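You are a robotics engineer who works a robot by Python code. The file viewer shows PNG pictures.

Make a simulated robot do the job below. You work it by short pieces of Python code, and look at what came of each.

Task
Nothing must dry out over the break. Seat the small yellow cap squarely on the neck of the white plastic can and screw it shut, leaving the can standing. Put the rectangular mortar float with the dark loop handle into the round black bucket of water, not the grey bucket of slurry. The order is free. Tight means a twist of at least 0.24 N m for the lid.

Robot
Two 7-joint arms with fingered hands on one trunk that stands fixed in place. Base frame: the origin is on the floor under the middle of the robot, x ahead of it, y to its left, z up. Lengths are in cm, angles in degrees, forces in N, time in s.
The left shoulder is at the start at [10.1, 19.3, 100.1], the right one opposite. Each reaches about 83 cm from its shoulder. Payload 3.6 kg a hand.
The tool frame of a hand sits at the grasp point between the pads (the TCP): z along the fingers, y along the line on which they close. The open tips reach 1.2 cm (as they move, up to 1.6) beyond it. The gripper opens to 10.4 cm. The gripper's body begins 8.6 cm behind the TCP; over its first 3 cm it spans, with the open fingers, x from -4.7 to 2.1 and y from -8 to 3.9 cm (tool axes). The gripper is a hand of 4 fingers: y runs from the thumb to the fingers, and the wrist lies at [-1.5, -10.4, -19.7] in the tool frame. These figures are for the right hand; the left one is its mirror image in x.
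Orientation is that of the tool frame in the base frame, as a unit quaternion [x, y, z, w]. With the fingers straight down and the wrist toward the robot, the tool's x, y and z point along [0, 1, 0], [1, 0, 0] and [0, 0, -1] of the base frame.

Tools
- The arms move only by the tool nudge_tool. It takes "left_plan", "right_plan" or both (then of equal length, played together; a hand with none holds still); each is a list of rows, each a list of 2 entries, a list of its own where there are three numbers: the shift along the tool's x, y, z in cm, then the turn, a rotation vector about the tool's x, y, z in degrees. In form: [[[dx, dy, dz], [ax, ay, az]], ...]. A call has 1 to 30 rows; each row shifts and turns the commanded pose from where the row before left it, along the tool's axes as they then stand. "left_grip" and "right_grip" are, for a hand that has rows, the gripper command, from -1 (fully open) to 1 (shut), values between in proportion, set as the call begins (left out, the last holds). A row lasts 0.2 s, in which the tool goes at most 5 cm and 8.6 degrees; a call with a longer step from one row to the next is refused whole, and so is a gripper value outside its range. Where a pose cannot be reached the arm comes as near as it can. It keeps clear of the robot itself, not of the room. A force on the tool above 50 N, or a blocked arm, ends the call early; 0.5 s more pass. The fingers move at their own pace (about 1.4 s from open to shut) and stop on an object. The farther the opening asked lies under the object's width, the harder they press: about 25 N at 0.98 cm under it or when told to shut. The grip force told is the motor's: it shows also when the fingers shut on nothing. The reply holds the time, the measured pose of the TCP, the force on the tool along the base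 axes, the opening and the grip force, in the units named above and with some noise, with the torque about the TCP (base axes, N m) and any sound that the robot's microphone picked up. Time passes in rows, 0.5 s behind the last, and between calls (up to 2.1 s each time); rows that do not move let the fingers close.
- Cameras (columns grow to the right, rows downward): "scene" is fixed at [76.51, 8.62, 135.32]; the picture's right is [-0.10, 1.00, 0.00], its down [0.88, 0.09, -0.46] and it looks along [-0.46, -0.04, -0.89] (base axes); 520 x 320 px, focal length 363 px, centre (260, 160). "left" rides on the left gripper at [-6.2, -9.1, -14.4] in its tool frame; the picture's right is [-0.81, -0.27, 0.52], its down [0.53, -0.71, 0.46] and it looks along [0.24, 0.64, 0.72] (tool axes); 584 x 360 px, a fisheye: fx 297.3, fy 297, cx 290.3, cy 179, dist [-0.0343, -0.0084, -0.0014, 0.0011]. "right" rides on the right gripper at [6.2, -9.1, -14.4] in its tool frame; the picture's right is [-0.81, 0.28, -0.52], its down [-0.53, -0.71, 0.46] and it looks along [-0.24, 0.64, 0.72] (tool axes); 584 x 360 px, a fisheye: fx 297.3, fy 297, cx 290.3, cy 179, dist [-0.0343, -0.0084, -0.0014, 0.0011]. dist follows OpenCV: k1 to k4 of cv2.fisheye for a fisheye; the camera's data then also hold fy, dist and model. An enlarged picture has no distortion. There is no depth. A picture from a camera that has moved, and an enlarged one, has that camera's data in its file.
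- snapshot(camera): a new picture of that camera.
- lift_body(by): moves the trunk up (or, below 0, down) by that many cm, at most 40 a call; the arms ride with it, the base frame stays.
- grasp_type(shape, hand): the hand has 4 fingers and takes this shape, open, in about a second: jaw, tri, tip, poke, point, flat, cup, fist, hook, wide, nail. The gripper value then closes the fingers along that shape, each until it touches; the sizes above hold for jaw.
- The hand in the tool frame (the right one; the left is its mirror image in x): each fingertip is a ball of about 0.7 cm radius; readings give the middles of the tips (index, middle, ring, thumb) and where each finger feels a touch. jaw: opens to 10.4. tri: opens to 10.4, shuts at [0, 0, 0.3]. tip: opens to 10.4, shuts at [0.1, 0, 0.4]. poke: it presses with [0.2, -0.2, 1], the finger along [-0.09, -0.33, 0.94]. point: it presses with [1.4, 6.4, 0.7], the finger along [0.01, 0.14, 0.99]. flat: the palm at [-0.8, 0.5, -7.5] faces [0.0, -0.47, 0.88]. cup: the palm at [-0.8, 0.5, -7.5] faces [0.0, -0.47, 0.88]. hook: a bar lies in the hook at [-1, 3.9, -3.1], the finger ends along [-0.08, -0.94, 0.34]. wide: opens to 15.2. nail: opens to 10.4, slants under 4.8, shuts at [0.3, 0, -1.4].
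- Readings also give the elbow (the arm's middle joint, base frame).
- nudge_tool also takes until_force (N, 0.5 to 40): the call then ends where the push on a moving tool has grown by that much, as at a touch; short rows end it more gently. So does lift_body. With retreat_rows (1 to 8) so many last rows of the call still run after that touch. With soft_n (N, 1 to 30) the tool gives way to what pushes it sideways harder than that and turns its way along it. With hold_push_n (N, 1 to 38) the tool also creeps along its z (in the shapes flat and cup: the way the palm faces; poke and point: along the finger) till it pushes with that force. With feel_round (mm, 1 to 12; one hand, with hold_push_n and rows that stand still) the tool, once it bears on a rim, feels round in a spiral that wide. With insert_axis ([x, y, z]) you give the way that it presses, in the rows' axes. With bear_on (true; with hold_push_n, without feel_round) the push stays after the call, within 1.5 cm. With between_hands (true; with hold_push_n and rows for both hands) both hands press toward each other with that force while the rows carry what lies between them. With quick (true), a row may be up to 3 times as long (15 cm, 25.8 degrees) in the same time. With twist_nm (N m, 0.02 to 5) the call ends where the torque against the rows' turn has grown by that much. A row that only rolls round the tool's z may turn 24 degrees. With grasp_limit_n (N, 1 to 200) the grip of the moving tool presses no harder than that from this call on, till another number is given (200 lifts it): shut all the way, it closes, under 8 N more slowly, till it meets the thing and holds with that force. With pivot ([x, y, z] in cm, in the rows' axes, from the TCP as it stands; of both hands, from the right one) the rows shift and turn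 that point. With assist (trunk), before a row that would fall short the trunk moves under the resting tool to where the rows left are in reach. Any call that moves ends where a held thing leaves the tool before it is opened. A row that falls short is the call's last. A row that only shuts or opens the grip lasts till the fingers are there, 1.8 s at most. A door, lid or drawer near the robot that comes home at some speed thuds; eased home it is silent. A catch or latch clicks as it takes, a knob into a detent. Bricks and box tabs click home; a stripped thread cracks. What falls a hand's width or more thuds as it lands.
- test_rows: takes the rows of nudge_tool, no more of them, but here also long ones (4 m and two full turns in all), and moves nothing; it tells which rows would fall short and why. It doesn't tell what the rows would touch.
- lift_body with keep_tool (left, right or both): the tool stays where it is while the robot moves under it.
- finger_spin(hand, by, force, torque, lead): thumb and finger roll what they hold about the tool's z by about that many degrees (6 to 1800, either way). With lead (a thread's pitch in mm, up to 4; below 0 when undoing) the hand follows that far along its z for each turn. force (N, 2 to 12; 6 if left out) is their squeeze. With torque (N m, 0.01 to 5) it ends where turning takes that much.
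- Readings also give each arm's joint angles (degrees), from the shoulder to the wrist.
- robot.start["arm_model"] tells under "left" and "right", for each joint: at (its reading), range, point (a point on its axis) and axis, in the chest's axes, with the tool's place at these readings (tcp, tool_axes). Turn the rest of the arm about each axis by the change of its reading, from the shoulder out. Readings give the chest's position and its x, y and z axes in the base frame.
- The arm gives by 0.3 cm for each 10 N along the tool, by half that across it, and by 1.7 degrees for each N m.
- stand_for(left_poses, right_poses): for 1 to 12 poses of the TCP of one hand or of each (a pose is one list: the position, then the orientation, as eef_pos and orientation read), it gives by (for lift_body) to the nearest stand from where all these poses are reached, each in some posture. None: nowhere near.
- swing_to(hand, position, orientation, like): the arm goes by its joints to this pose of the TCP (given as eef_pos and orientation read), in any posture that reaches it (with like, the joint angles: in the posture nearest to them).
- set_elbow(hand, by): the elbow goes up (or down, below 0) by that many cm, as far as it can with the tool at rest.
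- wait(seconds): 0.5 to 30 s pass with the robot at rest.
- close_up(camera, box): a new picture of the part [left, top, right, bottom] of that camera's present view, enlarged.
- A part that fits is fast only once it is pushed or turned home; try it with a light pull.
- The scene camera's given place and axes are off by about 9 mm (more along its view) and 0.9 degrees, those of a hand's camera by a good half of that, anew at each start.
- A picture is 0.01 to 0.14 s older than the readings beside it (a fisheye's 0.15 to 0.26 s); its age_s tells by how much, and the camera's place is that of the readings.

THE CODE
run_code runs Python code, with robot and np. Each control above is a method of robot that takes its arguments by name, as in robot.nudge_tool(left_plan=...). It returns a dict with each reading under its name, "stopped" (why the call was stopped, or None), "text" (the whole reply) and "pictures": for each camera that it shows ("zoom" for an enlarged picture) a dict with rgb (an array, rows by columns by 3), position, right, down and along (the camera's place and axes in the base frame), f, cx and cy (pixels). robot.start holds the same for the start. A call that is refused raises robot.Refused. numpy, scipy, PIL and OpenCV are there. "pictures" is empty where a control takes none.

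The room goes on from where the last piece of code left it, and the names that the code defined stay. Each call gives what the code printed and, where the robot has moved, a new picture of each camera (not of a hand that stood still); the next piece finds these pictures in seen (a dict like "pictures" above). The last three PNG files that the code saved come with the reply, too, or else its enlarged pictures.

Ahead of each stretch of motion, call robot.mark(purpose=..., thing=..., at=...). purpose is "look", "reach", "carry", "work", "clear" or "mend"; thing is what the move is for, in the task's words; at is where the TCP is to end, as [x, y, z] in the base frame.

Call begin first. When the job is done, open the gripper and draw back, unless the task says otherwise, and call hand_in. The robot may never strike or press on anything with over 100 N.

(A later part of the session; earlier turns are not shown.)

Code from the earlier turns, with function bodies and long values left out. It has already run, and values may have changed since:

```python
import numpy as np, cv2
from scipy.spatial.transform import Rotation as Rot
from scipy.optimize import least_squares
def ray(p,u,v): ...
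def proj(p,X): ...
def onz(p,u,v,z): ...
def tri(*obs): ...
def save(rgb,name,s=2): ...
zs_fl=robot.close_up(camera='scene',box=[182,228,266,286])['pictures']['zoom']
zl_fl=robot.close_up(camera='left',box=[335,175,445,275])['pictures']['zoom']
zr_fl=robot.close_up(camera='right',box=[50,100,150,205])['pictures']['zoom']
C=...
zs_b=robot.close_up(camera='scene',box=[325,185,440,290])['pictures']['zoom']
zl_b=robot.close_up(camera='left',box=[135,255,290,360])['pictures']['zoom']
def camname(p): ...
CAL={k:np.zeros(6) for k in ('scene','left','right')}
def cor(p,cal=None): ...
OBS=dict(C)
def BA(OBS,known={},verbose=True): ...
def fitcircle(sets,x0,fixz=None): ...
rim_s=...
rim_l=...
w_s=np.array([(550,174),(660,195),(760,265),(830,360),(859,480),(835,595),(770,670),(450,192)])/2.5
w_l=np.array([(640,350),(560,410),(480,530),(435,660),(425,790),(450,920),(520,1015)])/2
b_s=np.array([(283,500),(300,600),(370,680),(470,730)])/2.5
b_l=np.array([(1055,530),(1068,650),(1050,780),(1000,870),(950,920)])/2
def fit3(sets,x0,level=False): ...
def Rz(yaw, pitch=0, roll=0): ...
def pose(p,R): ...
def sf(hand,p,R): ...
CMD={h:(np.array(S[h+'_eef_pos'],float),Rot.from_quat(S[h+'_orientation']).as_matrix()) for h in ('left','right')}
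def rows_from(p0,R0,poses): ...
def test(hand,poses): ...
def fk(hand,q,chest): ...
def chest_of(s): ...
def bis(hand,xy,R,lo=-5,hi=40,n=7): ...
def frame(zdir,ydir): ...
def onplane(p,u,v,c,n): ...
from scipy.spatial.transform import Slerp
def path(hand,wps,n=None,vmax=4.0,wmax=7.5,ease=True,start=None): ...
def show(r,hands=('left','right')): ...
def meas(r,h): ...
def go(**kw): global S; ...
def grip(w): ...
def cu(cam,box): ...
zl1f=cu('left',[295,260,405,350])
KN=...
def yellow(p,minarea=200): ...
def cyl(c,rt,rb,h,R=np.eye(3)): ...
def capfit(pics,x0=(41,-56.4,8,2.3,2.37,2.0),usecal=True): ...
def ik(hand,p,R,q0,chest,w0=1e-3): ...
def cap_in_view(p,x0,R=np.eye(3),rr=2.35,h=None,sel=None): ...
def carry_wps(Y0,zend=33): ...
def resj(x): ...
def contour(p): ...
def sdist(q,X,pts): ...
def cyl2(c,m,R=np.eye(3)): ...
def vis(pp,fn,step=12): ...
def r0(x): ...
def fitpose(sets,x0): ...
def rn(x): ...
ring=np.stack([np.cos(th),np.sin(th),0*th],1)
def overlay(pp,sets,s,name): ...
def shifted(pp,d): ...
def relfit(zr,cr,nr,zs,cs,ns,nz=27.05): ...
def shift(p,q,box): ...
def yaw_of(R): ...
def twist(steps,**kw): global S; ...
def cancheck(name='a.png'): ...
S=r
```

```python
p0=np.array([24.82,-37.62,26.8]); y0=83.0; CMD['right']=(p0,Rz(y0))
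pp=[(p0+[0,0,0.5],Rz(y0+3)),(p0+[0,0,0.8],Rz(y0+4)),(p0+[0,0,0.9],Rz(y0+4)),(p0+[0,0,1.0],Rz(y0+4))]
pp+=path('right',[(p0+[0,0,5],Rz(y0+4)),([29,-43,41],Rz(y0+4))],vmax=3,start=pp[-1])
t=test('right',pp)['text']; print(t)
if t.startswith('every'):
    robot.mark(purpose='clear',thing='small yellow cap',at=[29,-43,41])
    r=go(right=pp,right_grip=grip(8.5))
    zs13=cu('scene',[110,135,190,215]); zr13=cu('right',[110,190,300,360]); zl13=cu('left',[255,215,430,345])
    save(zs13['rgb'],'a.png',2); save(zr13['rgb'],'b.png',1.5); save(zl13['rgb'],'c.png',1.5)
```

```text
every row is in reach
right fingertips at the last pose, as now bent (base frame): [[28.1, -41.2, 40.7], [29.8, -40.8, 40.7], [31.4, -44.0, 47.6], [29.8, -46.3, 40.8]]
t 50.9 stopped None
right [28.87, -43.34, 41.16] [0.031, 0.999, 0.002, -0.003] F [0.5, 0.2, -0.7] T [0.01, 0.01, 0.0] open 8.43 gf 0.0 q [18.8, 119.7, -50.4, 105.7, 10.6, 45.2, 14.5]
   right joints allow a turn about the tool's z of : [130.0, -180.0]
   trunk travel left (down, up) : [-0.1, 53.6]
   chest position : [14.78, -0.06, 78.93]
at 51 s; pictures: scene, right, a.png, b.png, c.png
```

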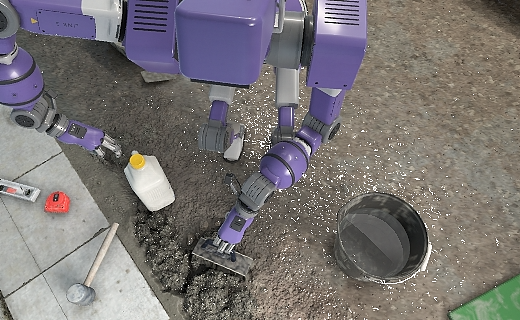

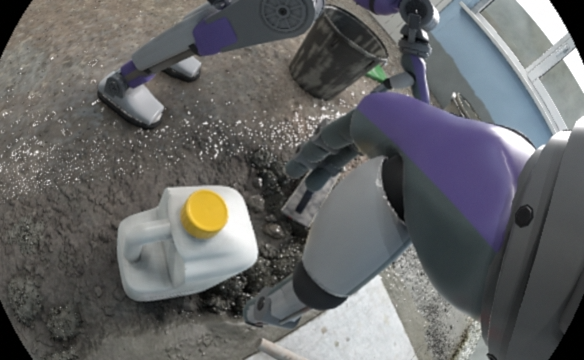

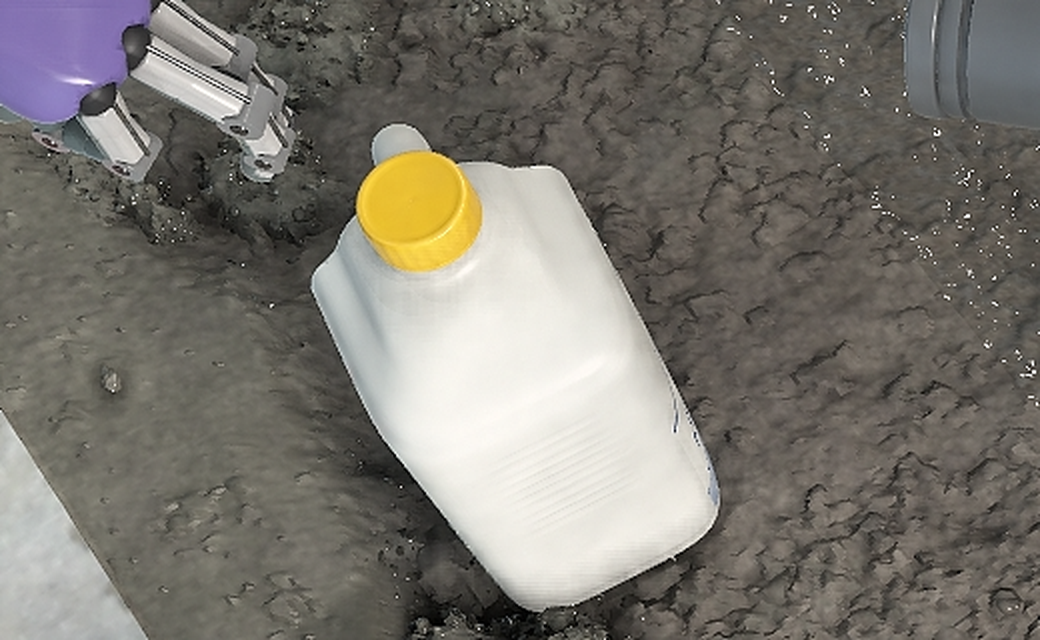

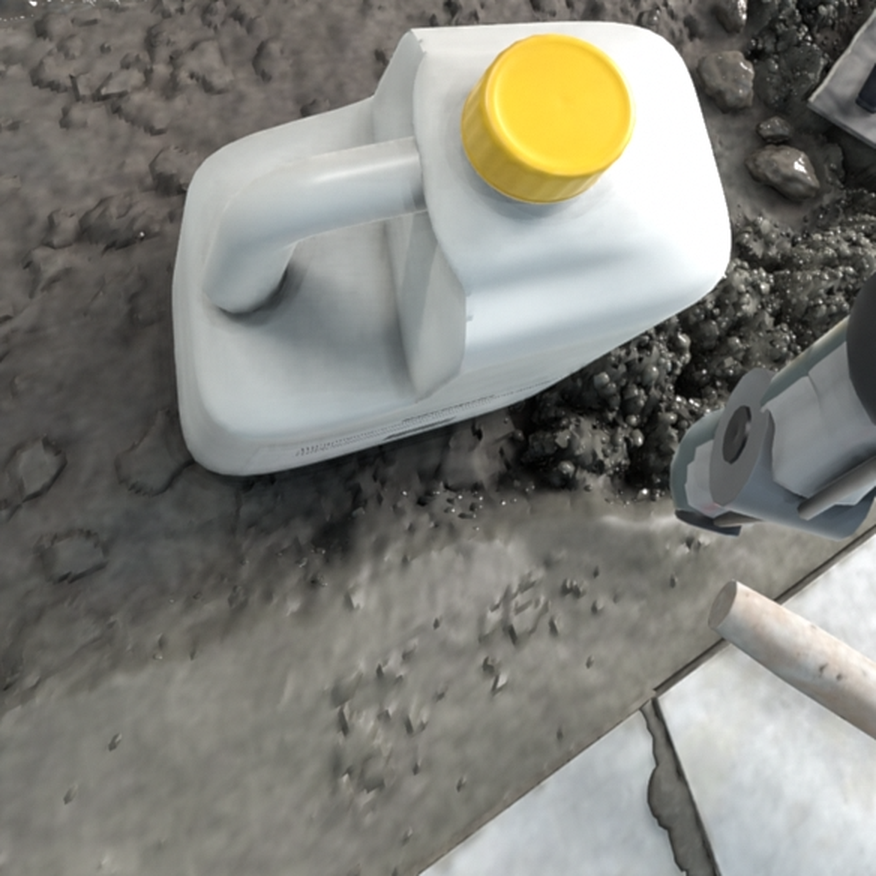

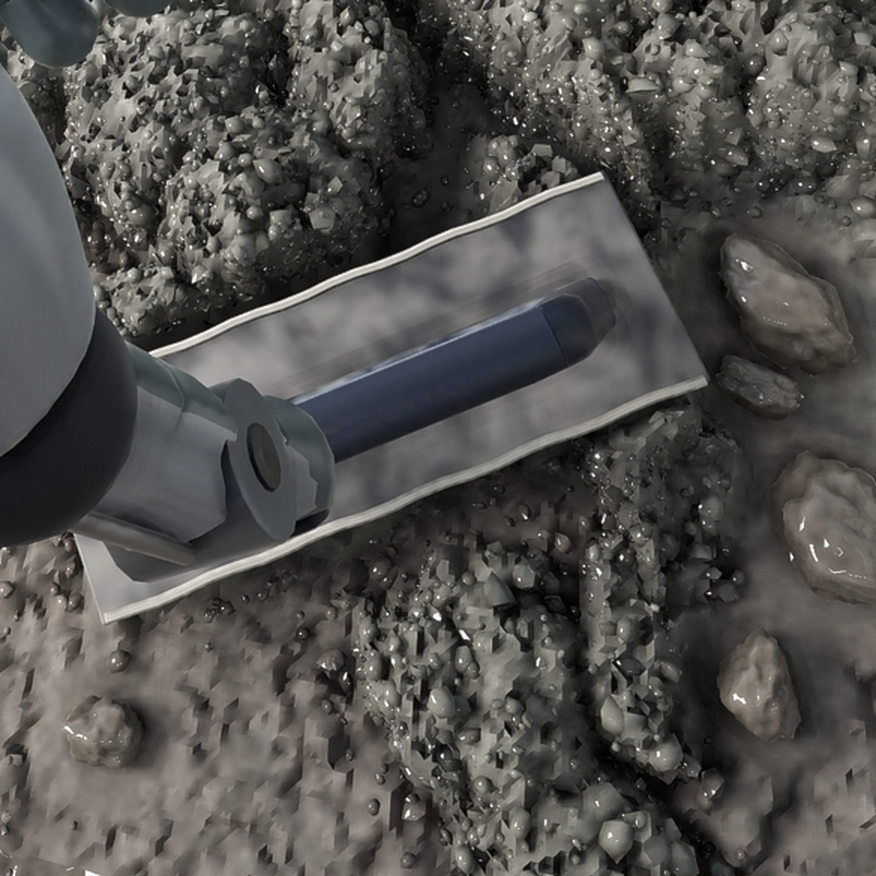

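```python
OBS['A']=C['A']+[(zl1f,724/1.5,378/1.5),(zl13,706/1.5,381/1.5)]
OBS['B']=C['B']+[(zl1f,80/1.5,635/1.5),(zl13,105/1.5,621/1.5)]
OBS['D']=C['D']+[(zl1f,615/1.5,143/1.5),(zl13,600/1.5,174/1.5)]
PT=BA(OBS,KN,verbose=False); print(CAL)
A,B,Cc,D=[PT[k] for k in 'ABCD']; print(A,B,Cc,D)
fc=(A+B+Cc+D)/4; fu=(B+Cc-A-D); fu/=np.linalg.norm(fu); fv=(Cc+D-A-B); fv-=fu*(fv@fu); fv/=np.linalg.norm(fv); fn=np.cross(fv,fu)
print(fc,fu,fv,fn,np.linalg.norm(B-A),np.linalg.norm(D-A))
FR=np.stack([fu,fv,fn],1)
# fit the bar's cross-section (ellipse) to its silhouette edges in several views
edges=[(zl13,(420/1.5,352/1.5)),(zl13,(450/1.5,415/1.5)),(zl1f,(400/1.5,373/1.5)),(zl1f,(430/1.5,443/1.5)),(zl_fl,(250,249)),(zl_fl,(258,285)),(zr_fl,(315,262)),(zr_fl,(285,283)),(zs_fl,(600/2.5,203/2.5)),(zs_fl,(575/2.5,283/2.5))]
def rb(x):
    r=[]
    for pp,uv in edges:
        o,d=ray(cor(pp),*uv); o=FR.T@(o-fc); d=FR.T@d; n=np.array([-d[2],d[1]]); n/=np.linalg.norm(n)
        r.append(abs((x[:2]-o[1:])@n)-np.hypot(x[2]*n[0],x[3]*n[1]))
    return r
s=least_squares(rb,[0,5.3,1,1.2]); print('bar v,n,half-w,half-h',s.x,s.fun)
bar=fc+fv*s.x[0]+fn*s.x[1]; print('bar',bar)
for X in (tri((cor(zl_fl),350,243),(cor(zr_fl),365,335),(cor(zs_fl),175,68))[0],tri((cor(zl_fl),166,287),(cor(zr_fl),236,207),(cor(zs_fl),303,117))[0]): print(FR.T@(X-fc))
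CMD['left']=(CMD['left'][0],CMD['left'][1]); print(CMD['left'][0],meas(S,'left')[0])
fy=np.degrees(np.arctan2(fv[1],fv[0])); print(fy)
for roll in (0,-10,-20,-30):
    out=[]
    for pitch in (-17,-12,-8,-4,0,4):
        Rg=Rz(fy,pitch,roll); tp=bar-fu*0.8
        t=test('left',path('left',[(tp-Rg[:,2]*6,Rg),(tp,Rg)]))['text']; out.append((pitch,t.startswith('every')))
    print(roll,out)
```

```text
{'scene': array([ 0.18, -0.31, -1.58,  0.1 ,  0.1 , -0.84]), 'left': array([-0.28,  0.02,  0.12, -0.38, -0.21,  0.19]), 'right': array([ 0.47, -0.04,  0.21, -0.  , -0.28, -0.37])}
[ 42.12 -15.92   3.34] [48.03  4.13  3.46] [54.43  2.18  5.62] [ 48.65 -17.78   5.48]
[48.31 -6.85  4.48] [0.28 0.96 0.01] [ 0.91 -0.27  0.3 ] [-0.29  0.08  0.95] 20.90525303263771 7.118133314619286
bar v,n,half-w,half-h [-0.11  5.92  0.88  1.43] [ 0.05  0.01  0.09 -0.02 -0.06  0.04 -0.04 -0.05  0.03 -0.03]
bar [46.47 -6.35 10.09]
[-5.65 -0.11  6.49]
[ 3.11 -0.14  6.75]
[46.5 -5.  30.2] [46.5  -5.   30.11]
-16.394245113259796
0 [(-17, True), (-12, True), (-8, True), (-4, True), (0, True), (4, True)]
-10 [(-17, True), (-12, True), (-8, True), (-4, True), (0, True), (4, True)]
-20 [(-17, True), (-12, True), (-8, True), (-4, True), (0, True), (4, True)]
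-30 [(-17, True), (-12, True), (-8, True), (-4, True), (0, True), (4, True)]
at 51 s; pictures: scene
```

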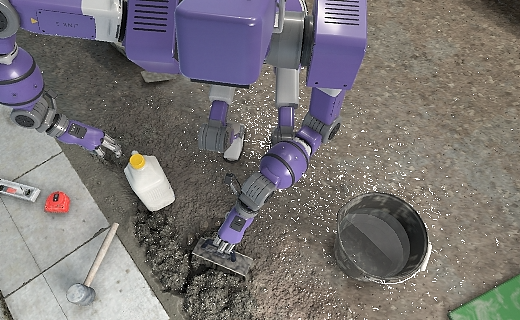

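```python
Rg=Rz(fy,-6,0); tp=fc+fv*(-0.11)+fn*5.75-fu*1.0; print(tp)
pp=path('left',[(tp-Rg[:,2]*6,Rg),(tp,Rg)],vmax=3.2,wmax=6)
t=test('left',pp)['text']; print(t,len(pp))
if t.startswith('every'):
    robot.mark(purpose='reach',thing='rectangular mortar float',at=[float(a) for a in tp])
    r=go(left=pp,left_grip=grip(6.0)); print(r['left_fingertips'])
    zl14=cu('left',[200,110,420,330]); zs14=cu('scene',[182,218,266,286]); zr14=cu('right',[260,150,340,240])
    save(zl14['rgb'],'a.png',1.5); save(zs14['rgb'],'b.png',2)
```

```text
[46.24 -7.32  9.91]
every row is in reach
left fingertips at the last pose, as now bent (base frame): [[49.9, -9.0, 9.9], [50.4, -7.4, 9.9], [50.9, -5.8, 10.3], [42.5, -6.2, 9.2]] 8
t 54.1 stopped None
left [46.14, -7.35, 9.93] [0.799, 0.6, 0.03, 0.041] F [0.8, 0.5, 0.2] T [0.02, 0.01, 0.03] open 6.01 gf 0.1 q [66.4, 2.0, -86.0, 51.4, -33.7, -41.1, 95.9]
   left joints allow a turn about the tool's z of : [90.0, 0.0]
   trunk travel left (down, up) : [-0.1, 53.6]
   chest position : [14.94, -0.07, 78.83]
[[-0.59, 3.73, 0.39], [1.1, 3.71, 0.48], [2.73, 3.77, 0.01], [0.04, -3.76, 0.33]]
at 54 s; pictures: scene, left, a.png, b.png
```

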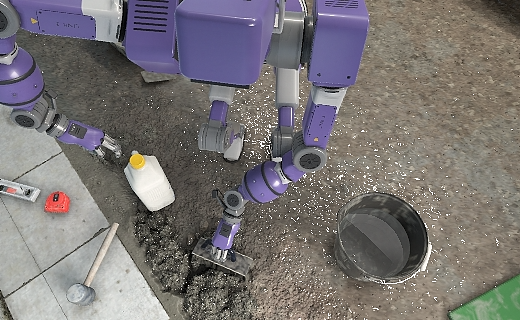

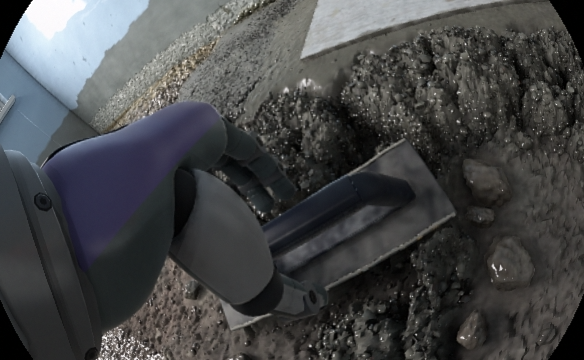

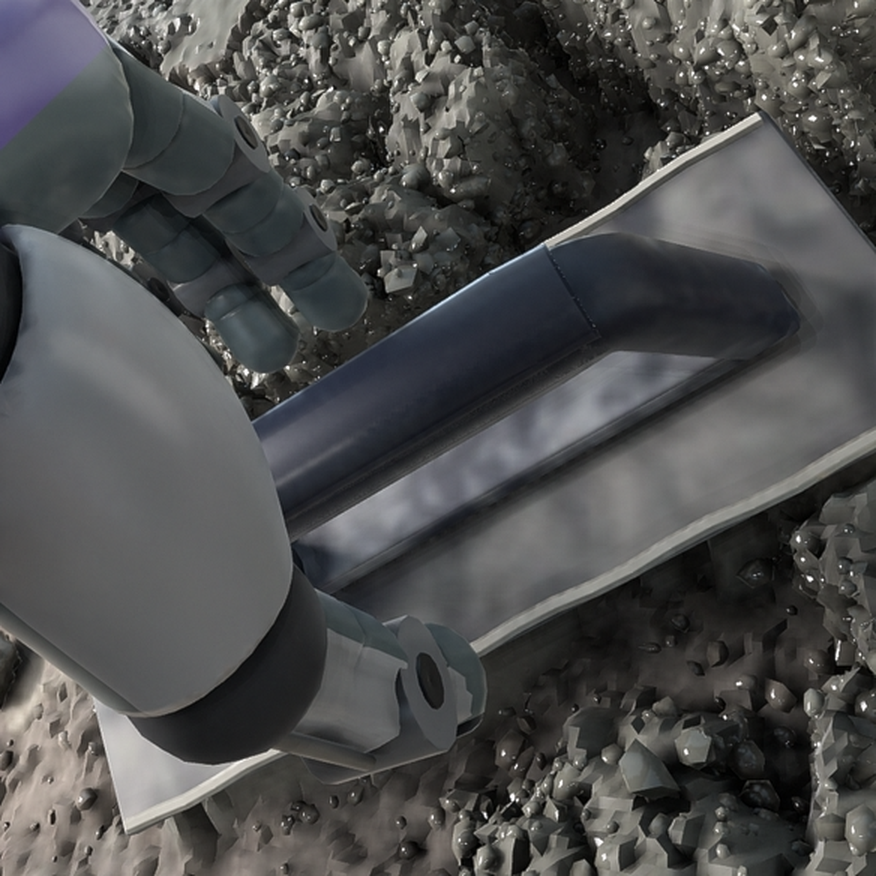

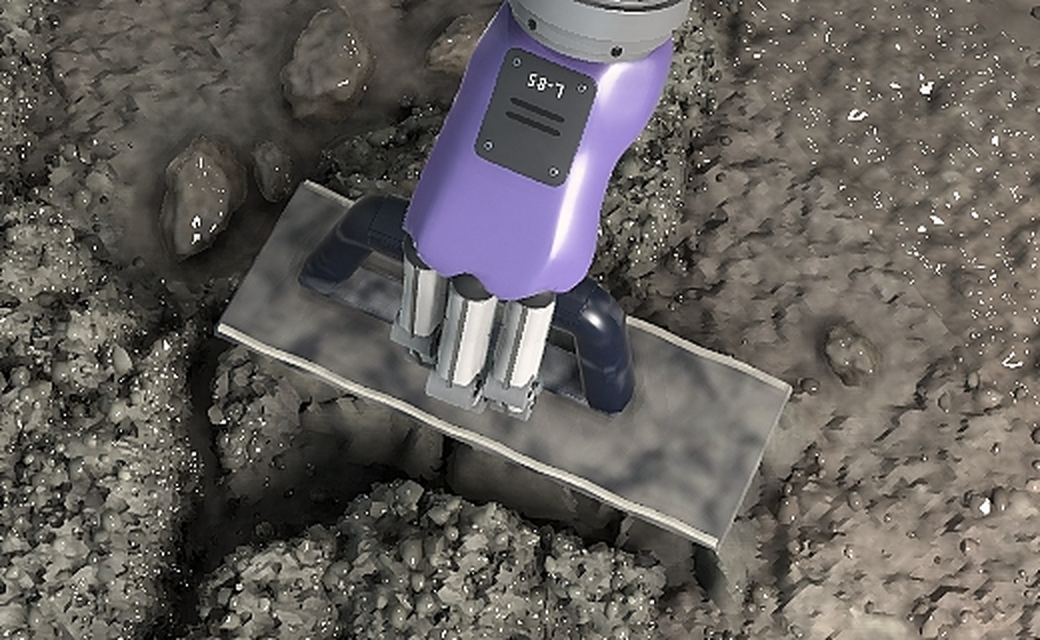

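```python
print('D',proj(cor(zl14),D)*1.5,'B',proj(cor(zl14),B)*1.5)
edges2=edges+[(zl14,(400/1.5,326/1.5)),(zl14,(440/1.5,456/1.5))]
edges=edges2; s=least_squares(rb,[0,5.3,1,1.2]); print('bar v,n,half-w,half-h',s.x,s.fun)
p,R=meas(S,'left'); print('bar in tool',R.T@(fc+fv*s.x[0]+fn*s.x[1]-fu*1.0-p))
```

```text
D [760.05 128.  ] B [132.07 836.84]
bar v,n,half-w,half-h [-0.06  6.13  0.88  1.64] [ 0.02  0.03  0.07 -0.03 -0.13  0.09 -0.09 -0.01 -0.11 -0.04  0.19  0.03]
bar in tool [ 0.05  0.05 -0.36]
at 54 s; pictures: none, as the robot has not moved
```

```python
robot.mark(purpose='reach',thing='rectangular mortar float',at=[float(a) for a in tp])
r=go(left=[CMD['left']],left_grip=1.0); print(r['left_fingertips'])
zl15=cu('left',[200,110,480,350]); save(zl15['rgb'],'a.png',1.5)
print('rim',fitcircle([(zs_b,rim_s),(zl_b,rim_l)],[40,42,25,14]))
print('water',fitcircle([(zs_b,w_s),(zl_b,w_l)],[40,42,15,12]))
print('bottom',fitcircle([(zs_b,b_s),(zl_b,b_l)],[40,42,1,11]))
```

```text
t 56.8 stopped None
left [46.12, -7.35, 9.89] [0.798, 0.6, 0.031, 0.04] F [0.1, 0.3, 0.1] T [-0.03, 0.02, 0.04] open 1.11 gf 25.2 q [66.4, 2.0, -86.0, 51.3, -33.7, -41.1, 96.0]
   left_mean force : [0.14, 0.04, -0.17]
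   left_touch : [[-0.9, 1.02, 0.25], [1.03, 0.67, 0.16], [2.56, 0.53, -0.06], [-0.17, -0.71, 0.09]]
   right_mean force : [-0.01, 0.04, -0.03]
   left joints allow a turn about the tool's z of : [90.0, 0.0]
   trunk travel left (down, up) : [-0.1, 53.6]
   chest position : [14.95, -0.07, 78.83]
[[-0.64, 1.43, 0.39], [1.13, 1.05, 0.38], [2.72, 0.93, -0.01], [-0.28, -1.19, 0.17]]
rim (array([40.53, 44.32, 26.55, 13.8 ]), np.float64(0.28767456104901434))
water (array([40.37, 44.47, 15.79, 12.13]), np.float64(0.1756181586778105))
bottom (array([40.38, 44.45, -0.25, 10.34]), np.float64(0.2887499947906207))
at 57 s; pictures: scene, left, a.png
```

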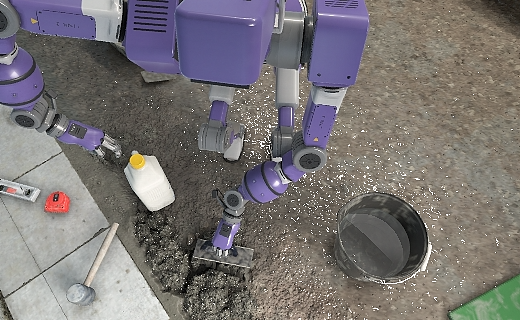

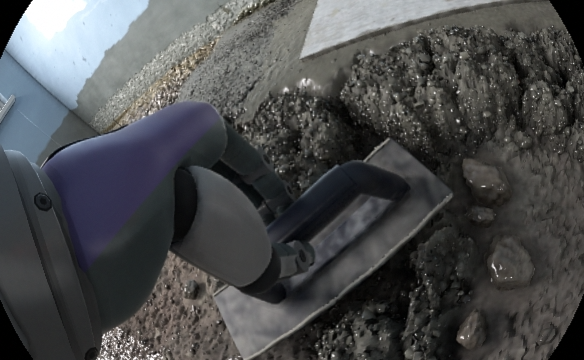

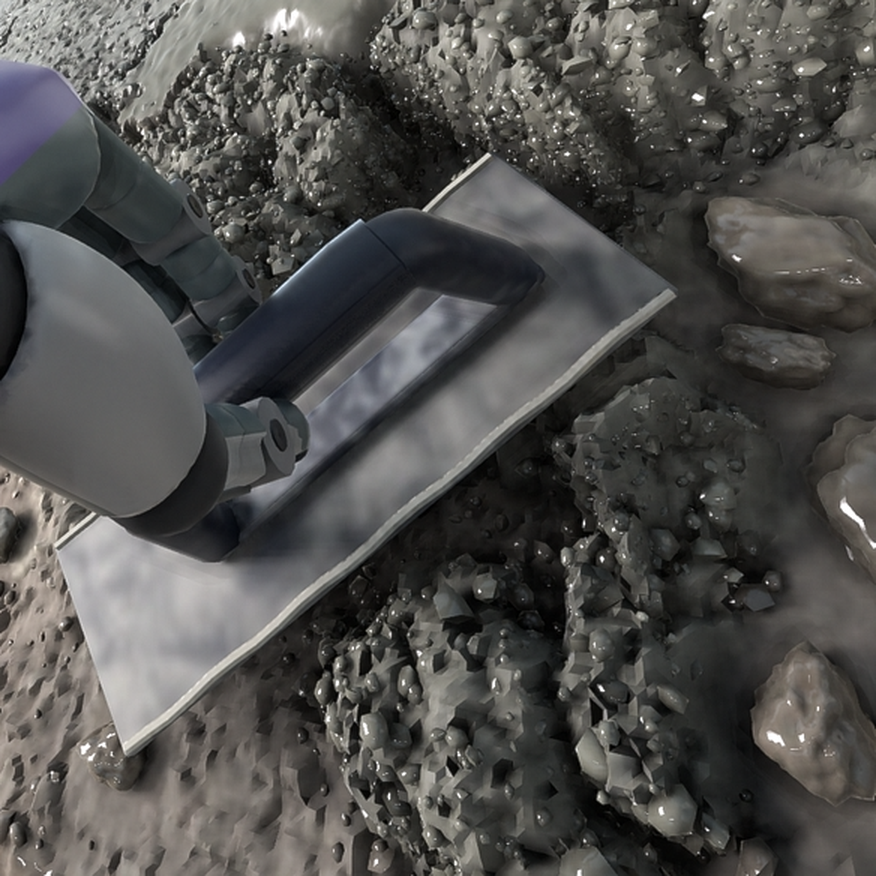

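```python
L_,W_=20.9,7.1
CM=np.array([[-L_/2,-W_/2,0],[L_/2,-W_/2,0],[L_/2,W_/2,0],[-L_/2,W_/2,0]])
def pnp(obs,c0,R0):
    def rs(x):
        X=CM@(Rot.from_rotvec(x[3:]).as_matrix()@R0).T+x[:3]
        return np.concatenate([proj(cor(pp),X[i])-np.array(uv) for pp,i,uv in obs])
    s=least_squares(rs,np.r_[c0,0,0,0]); return s.x[:3],Rot.from_rotvec(s.x[3:]).as_matrix()@R0,np.abs(s.fun).max()
c_,R_,e=pnp([(zl15,i,np.array(uv)/1.5) for i,uv in enumerate([(676,293),(128,755),(57,547),(489,154)])],fc,FR)
p,R=meas(S,'left'); ct=R.T@(c_-p); Rt=R.T@R_; print(c_,R_,e,'in tool',ct,Rt)
BK=np.array([40.45,44.4])
def hand_for(yaw,zc,tilt=0,xy=BK):
    """hand pose that holds the float's middle at xy,zc; float's width axis heading yaw, tilted about its long axis"""
    Rf=Rot.from_euler('z',yaw,degrees=True).as_matrix()@Rot.from_euler('y',tilt,degrees=True).as_matrix()@np.array([[0,1,0],[1,0,0],[0,0,1.]])
    Rh=Rf@Rt.T; return np.r_[xy,zc]-Rh@ct,Rh
print(np.linalg.det(FR),np.linalg.det(Rt))
for tilt in (0,8,15):
    hp,hR=hand_for(15,8,tilt); print(tilt,hp,hR[:,2],'cam',hp+hR@[-6.2,-9.1,-14.4]-np.r_[BK,0],'wrist',hp+hR@[1.5,-10.4,-19.7]-np.r_[BK,0],'body',hp+hR@[0,-8,-11.6]-np.r_[BK,0])
```

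```text
[47.19 -6.65  4.67] [[ 0.07  0.98 -0.17]
 [ 1.   -0.06  0.05]
 [-0.03  0.17  0.98]] 0.9326732244333584 in tool [0.96 0.3  5.28] [[ 0.98  0.21 -0.  ]
 [-0.21  0.97 -0.08]
 [ 0.01 -0.08 -1.  ]]
-0.9999999999999998 -1.0
0 [40.6  43.46 13.29] [-0.08 -0.01 -1.  ] cam [-7.5  -7.49 28.36] wrist [-8.77  0.17 33.73] body [-6.93 -1.26 25.47]
8 [41.31 43.65 13.25] [-0.21 -0.04 -0.98] cam [-4.68 -6.74 29.44] wrist [-5.23  1.12 34.65] body [-4.51 -0.62 26.27]
15 [41.92 43.81 13.13] [-0.32 -0.07 -0.94] cam [-2.11 -6.05 30.04] wrist [-2.06  1.96 35.03] body [-2.33 -0.03 26.69]
at 57 s; pictures: none, as the robot has not moved
```

```python
YB=20
hp,hR=hand_for(YB,31.5,8); p0,R0=CMD['left']
sl=Slerp([0,1],Rot.from_matrix([R0,hR]))
wps=[(p0+[-0.3,0.2,6],R0),([45.8,2,30],sl(0.3).as_matrix()),([44.3,18,39],sl(0.65).as_matrix()),(hp,hR)]
pp=path('left',wps,vmax=3.8)
down=[hand_for(YB,z,8) for z in (25,18,12,7,4)]
t=test('left',pp+down)['text']; print(t,len(pp))
for a_,b_ in pp: print(a_, (a_+b_@ct+CM@(b_@Rt).T)[:,2].min().round(1), (a_+b_@ct+CM@(b_@Rt).T)[:,1].max().round(1))
if t.startswith('every'):
    robot.mark(purpose='carry',thing='rectangular mortar float',at=[float(a) for a in hp])
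    r=go(left=pp); print(r['left_fingertips'])
    zs16=cu('scene',[325,160,460,295]); save(zs16['rgb'],'b.png',2.5); save(r['pictures']['left']['rgb'],'a.png',2.2)
```

```text
every row is in reach
left fingertips at the last pose, as now bent (base frame): [[42.7, 43.2, 8.6], [42.2, 45.0, 8.6], [41.9, 46.5, 9.0], [40.2, 43.3, 9.3]] 20
[46.11 -7.29 11.97] 5.7 4.0
[45.95 -7.14 15.53] 9.3 4.2
[45.9  -6.47 18.89] 12.7 4.8
[45.87 -4.79 22.2 ] 16.0 6.4
[45.86 -2.48 25.33] 19.2 8.7
[45.83  0.09 28.15] 22.1 11.4
[45.78  2.6  30.55] 24.6 14.0
[45.62  5.33 32.93] 27.0 16.8
[45.33  8.41 35.27] 29.5 20.0
[44.98 11.72 37.25] 31.5 23.3
[44.61 15.11 38.59] 32.9 26.8
[44.25 18.48 39.  ] 33.3 30.2
[43.9  21.85 38.99] 33.3 33.6
[43.53 25.29 38.94] 33.2 37.0
[43.14 28.8  38.81] 33.1 40.5
[42.73 32.38 38.57] 32.8 44.1
[42.31 36.02 38.18] 32.4 47.8
[41.86 39.74 37.6 ] 31.8 51.5
[41.54 42.39 37.06] 31.3 54.1
[41.37 43.73 36.75] 31.0 55.4
t 61.3 stopped None
left [41.24, 44.14, 36.94] [0.654, 0.749, -0.091, -0.057] F [-0.3, -0.6, -1.5] T [-0.04, -0.03, -0.02] open 1.08 gf 24.3 q [64.4, 99.6, -65.9, 114.8, 45.1, -22.8, 58.8]
   left_touch : [[-0.56, 1.02, 0.3], [1.04, 0.67, 0.19], [2.75, 0.64, -0.06], [0.13, -0.77, 0.2]]
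   left joints allow a turn about the tool's z of : [0.0, -140.0]
   trunk travel left (down, up) : [-0.1, 53.6]
   chest position : [14.88, -0.08, 78.65]
[[-0.47, 1.39, 0.31], [1.13, 1.05, 0.38], [2.66, 1.02, -0.01], [0.02, -1.2, 0.27]]
Traceback (most recent call last):
  File "code60", line 13, in <module>
    zs16=cu('scene',[325,160,460,295]); save(zs16['rgb'],'b.png',2.5); save(r['pictures']['left']['rgb'],'a.png',2.2)
                                                                            ~~~~~~~~~~~~~^^^^^^^^
KeyError: 'left'
at 61 s; pictures: scene, left, b.png
```

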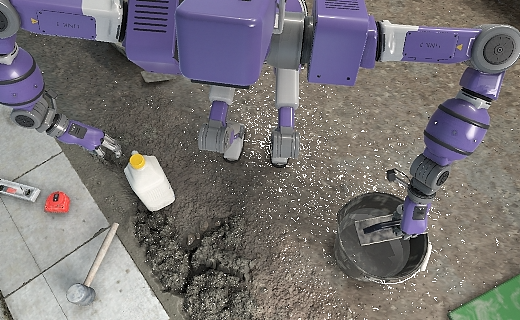

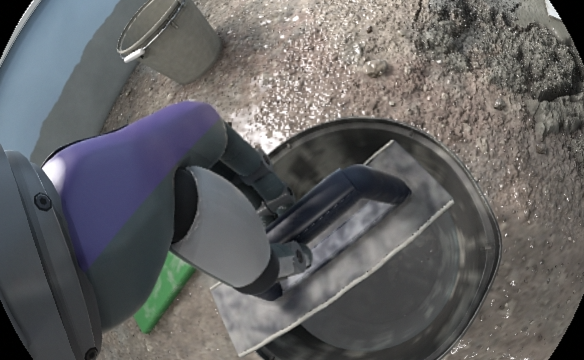

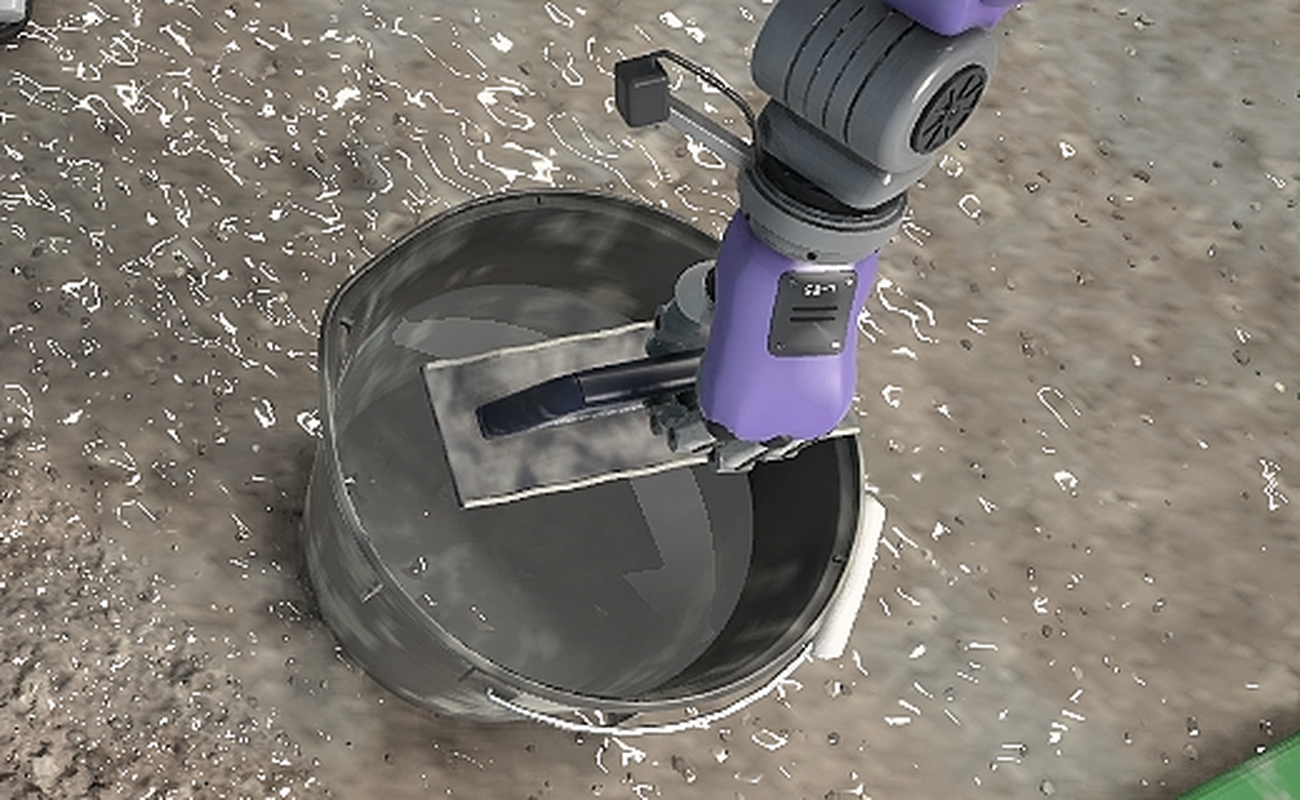

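```python
r=robot.wait(seconds=0.5); S=r; show(r,('left',))
pl16=robot.snapshot(camera='left')['pictures']['left']; pl16['cam']='left'
overlay(pl16,[((np.array([40.53,44.32,26.55])+13.8*ring)[::3],(255,0,0)),((np.array([40.37,44.47,15.79])+12.13*ring)[::4],(0,0,255)),((np.array([40.38,44.45,0.3])+10*ring)[::4],(0,255,0))],2.4,'a.png')
zg=cu('left',[105,0,235,95]); save(zg['rgb'],'b.png',1)
zl16=cu('left',[200,110,480,359]); save(zl16['rgb'],'c.png',1.5)
```

```text
t 61.8 stopped None
left [41.26, 44.13, 36.95] [0.655, 0.748, -0.09, -0.057] F [-0.9, 0.2, -2.1] T [0.02, 0.03, 0.01] open 1.08 gf 24.5 q [64.5, 99.6, -65.9, 114.9, 44.9, -23.0, 59.0]
   left_mean force : [0.08, 0.21, -2.01]
   left_touch : [[-0.57, 0.95, 0.21], [1.0, 0.72, 0.28], [2.71, 0.57, -0.14], [0.1, -0.81, 0.04]]
   right_mean force : [0.03, -0.47, 0.26]
   trunk travel left (down, up) : [-0.1, 53.6]
   chest position : [14.88, -0.07, 78.65]
at 62 s; pictures: scene, a.png, b.png, c.png
```

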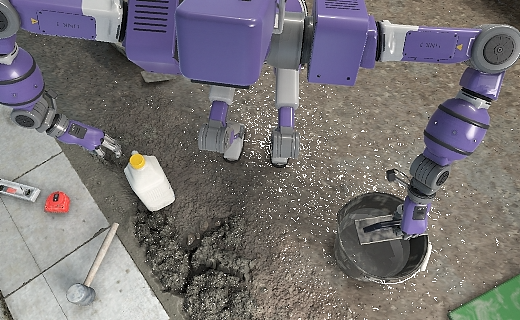

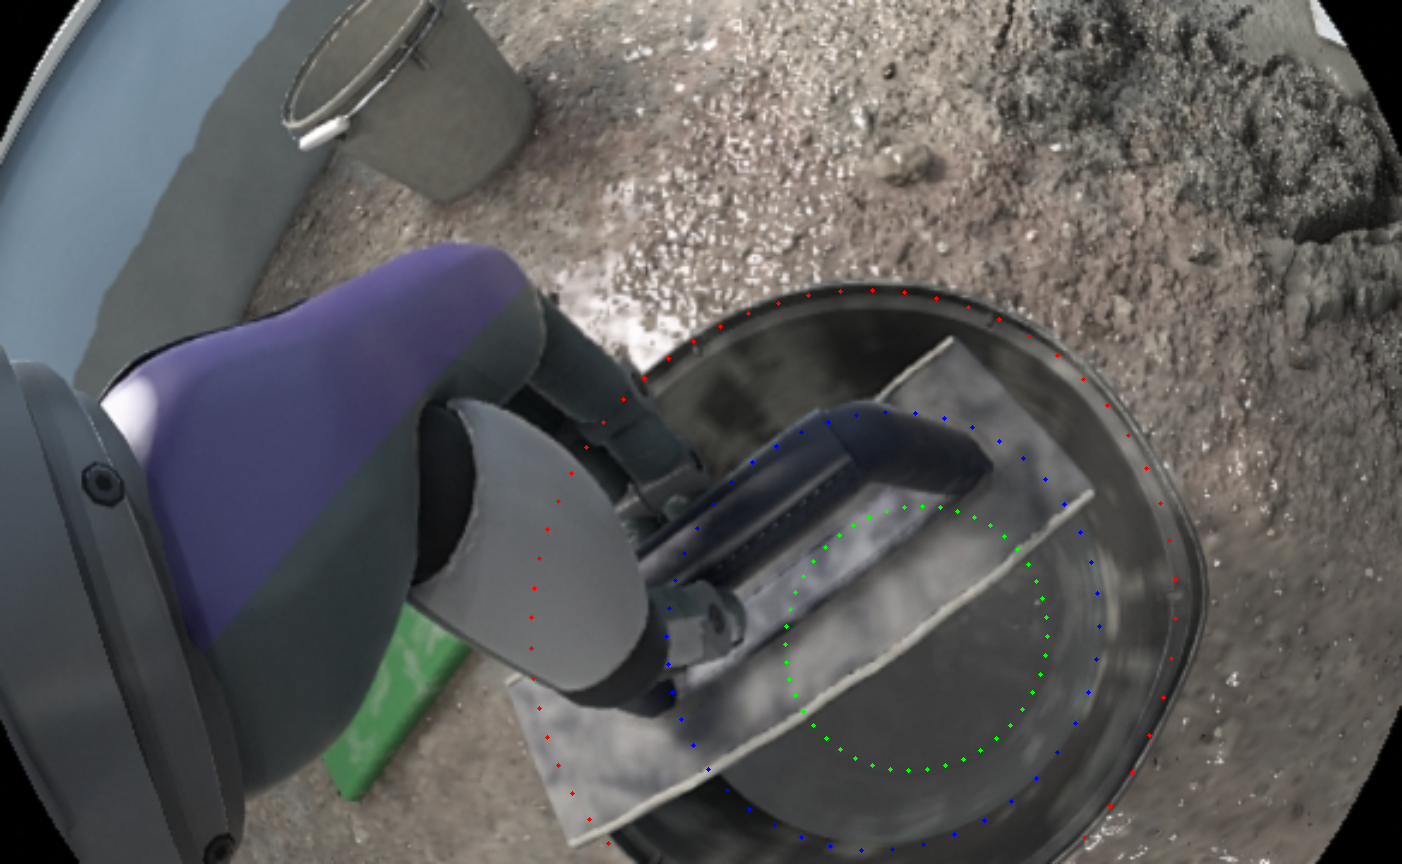

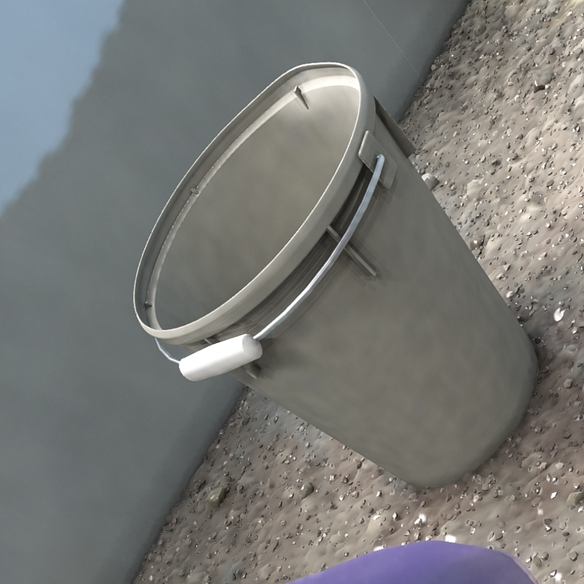

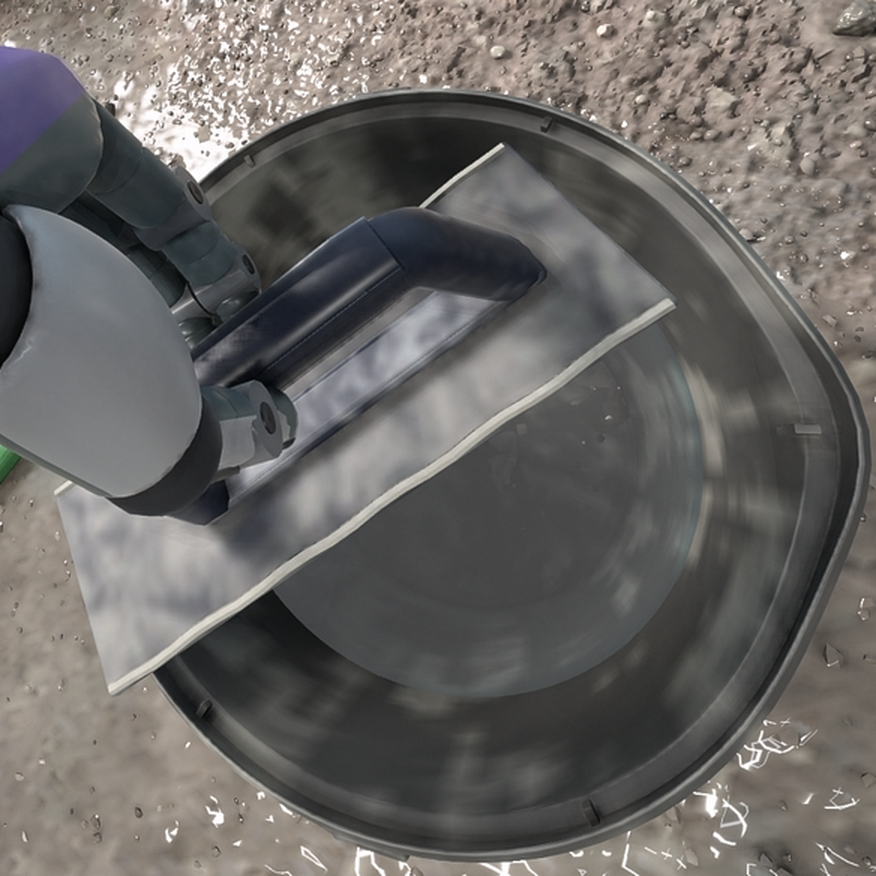

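```python
w16=np.array([(275,592),(330,650),(400,685),(480,697),(570,680),(650,620),(695,540),(702,460),(685,380)])/1.5
r16=np.array([(210,178),(300,112),(420,89),(550,104),(660,160),(160,690),(250,790),(380,848),(500,861),(630,830),(750,745)])/1.5
print('water',fitcircle([(zs_b,w_s),(zl_b,w_l),(zl16,w16)],[40,42,15,12]),fitcircle([(zl16,w16)],[40,44,15.8,12],15.8))
print('rim',fitcircle([(zs_b,rim_s),(zl_b,rim_l),(zl16,r16)],[40,42,25,14]),fitcircle([(zl16,r16)],[40,44,26.5,14],26.5))
p,R=meas(S,'left')
c_,R_,e=pnp([(zl16,i,np.array(uv)/1.5) for i,uv in enumerate([(676,304),(112,693),(55,493),(503,144)])],p+R@ct,R@Rt)
ct=R.T@(c_-p); Rt=R.T@R_; print(c_,R_,e,'in tool',ct,Rt); print(CMD['left'][0],p)
```

```text
water (array([40.48, 44.28, 15.92, 12.1 ]), np.float64(0.2998280908885995)) (array([40.76, 44.13, 15.56, 12.21]), np.float64(0.08659981003551742))
rim (array([40.58, 44.09, 26.74, 13.81]), np.float64(0.4931452517023498)) (array([40.71, 43.95, 26.5 , 14.  ]), np.float64(0.287927165889986))
[40.37 44.92 31.71] [[-0.26  0.96  0.1 ]
 [ 0.97  0.25  0.04]
 [-0.01 -0.1   0.99]] 0.6164021790677907 in tool [1.07 0.33 5.25] [[ 0.99  0.13 -0.01]
 [-0.13  0.99 -0.11]
 [ 0.01 -0.11 -0.99]]
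[41.37 43.73 36.75] [41.26 44.13 36.95]
at 62 s; pictures: none, as the robot has not moved
```

```python
BK=np.array([40.6,44.12])
w=[hand_for(YB-4,z,8,BK) for z in (25,14)]
pp=path('left',w,vmax=2.6)
t=test('left',pp+[hand_for(YB-4,5,8,BK)])['text']; print(t,len(pp))
if t.startswith('every'):
    robot.mark(purpose='carry',thing='rectangular mortar float',at=[float(a) for a in hand_for(YB-4,8,8,BK)[0]])
    r=go(left=pp); print(CMD['left'][0])
    zl17=cu('left',[200,110,480,359]); save(zl17['rgb'],'a.png',1.5); zs17=cu('scene',[325,160,460,295]); save(zs17['rgb'],'b.png',2.5)
```

```text
every row is in reach
left fingertips at the last pose, as now bent (base frame): [[43.0, 43.1, 9.6], [42.5, 44.6, 9.5], [42.3, 46.2, 9.9], [40.5, 43.3, 10.3]] 9
t 64.0 stopped None
left [41.75, 43.42, 19.05] [0.646, 0.754, -0.101, -0.071] F [-0.1, 0.2, -1.5] T [-0.02, 0.0, 0.03] open 1.07 gf 24.8 q [59.2, 70.0, -67.1, 83.5, 33.1, -18.7, 59.0]
   left_touch : [[-0.59, 0.81, 0.07], [0.99, 0.66, 0.2], [2.69, 0.59, -0.12], [0.05, -0.77, -0.01]]
   left joints allow a turn about the tool's z of : [10.0, -150.0]
   trunk travel left (down, up) : [-0.1, 53.6]
   chest position : [14.87, -0.08, 78.65]
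[41.7  43.34 19.2 ]
at 64 s; pictures: scene, left, a.png, b.png
```

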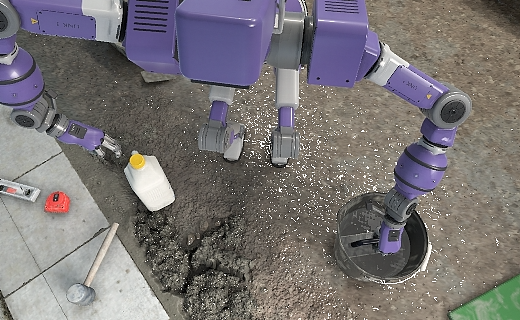

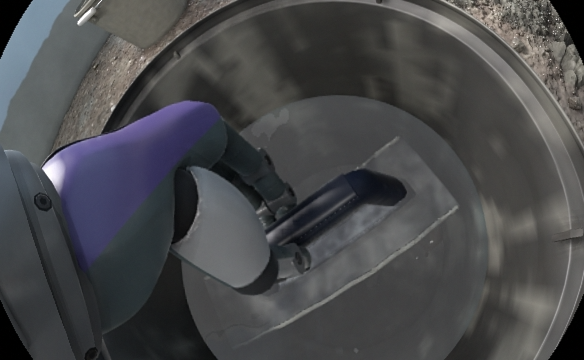

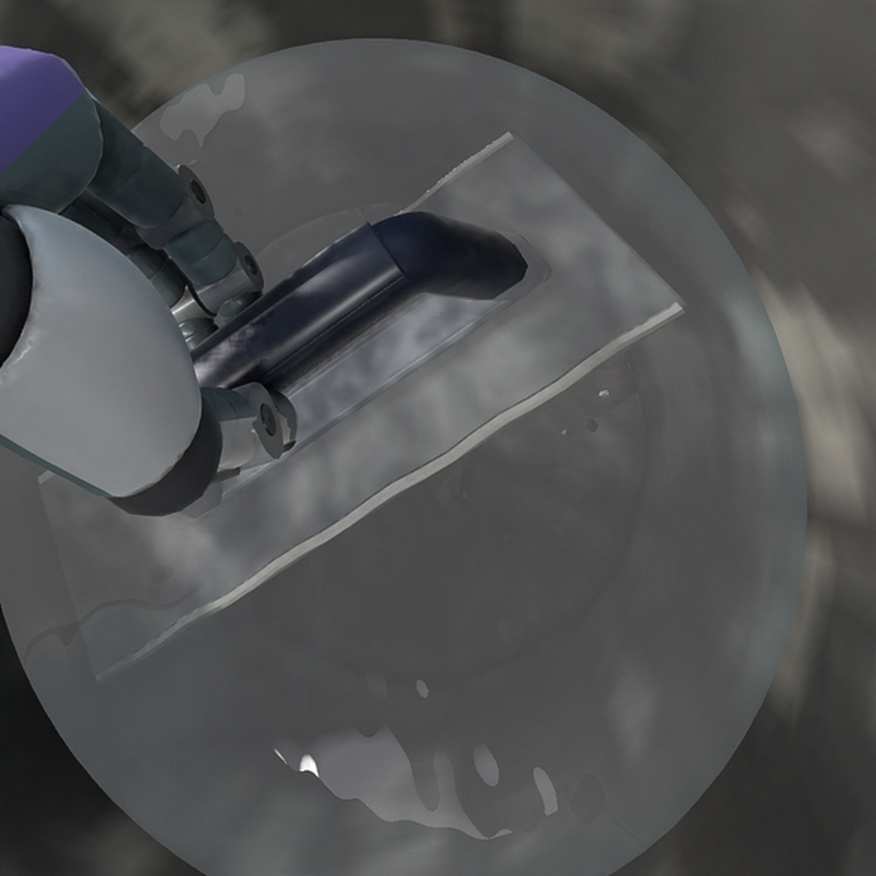

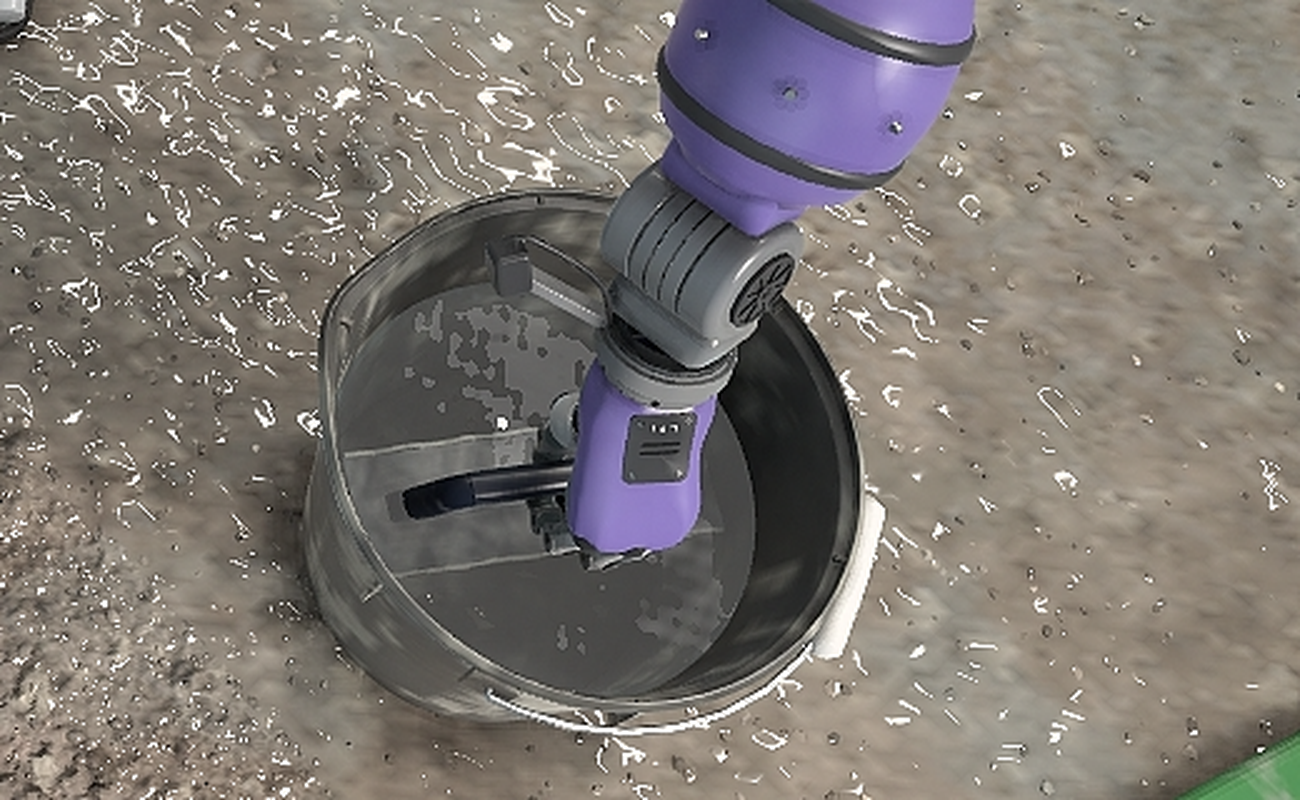

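```python
pp=[hand_for(YB-4,z,8,BK) for z in list(np.arange(13.5,9.9,-0.5))+list(np.arange(9.65,5.4,-0.35))]
r=go(left=pp,until_force=4); print(r['left_fingertips'])
zl18=cu('left',[150,90,500,359]); save(zl18['rgb'],'a.png',1.5); zs18=cu('scene',[325,160,460,295]); save(zs18['rgb'],'b.png',2.5)
```

```text
t 67.9 stopped stopped in row 17 (left hand): the held thing left the tool; the commanded pose is now the measured one
left [41.83, 43.57, 12.66] [0.645, 0.754, -0.102, -0.071] F [-0.4, 0.3, 0.7] T [-0.02, -0.03, -0.01] open 0.0 gf 22.6 q [62.0, 58.3, -72.0, 65.0, 36.8, -11.0, 52.9]
   left joints allow a turn about the tool's z of : [0.0, -110.0]
   trunk travel left (down, up) : [0.3, 53.9]
   chest position : [14.87, -0.08, 78.65]
   stopped in row 17 (left hand) : the held thing left the tool; the commanded pose is now the measured one
[[-0.9, 0.48, 0.34], [1.08, 0.24, 0.18], [2.67, 0.49, -0.22], [-0.07, 0.53, -0.15]]
at 68 s; pictures: scene, left, a.png, b.png
```

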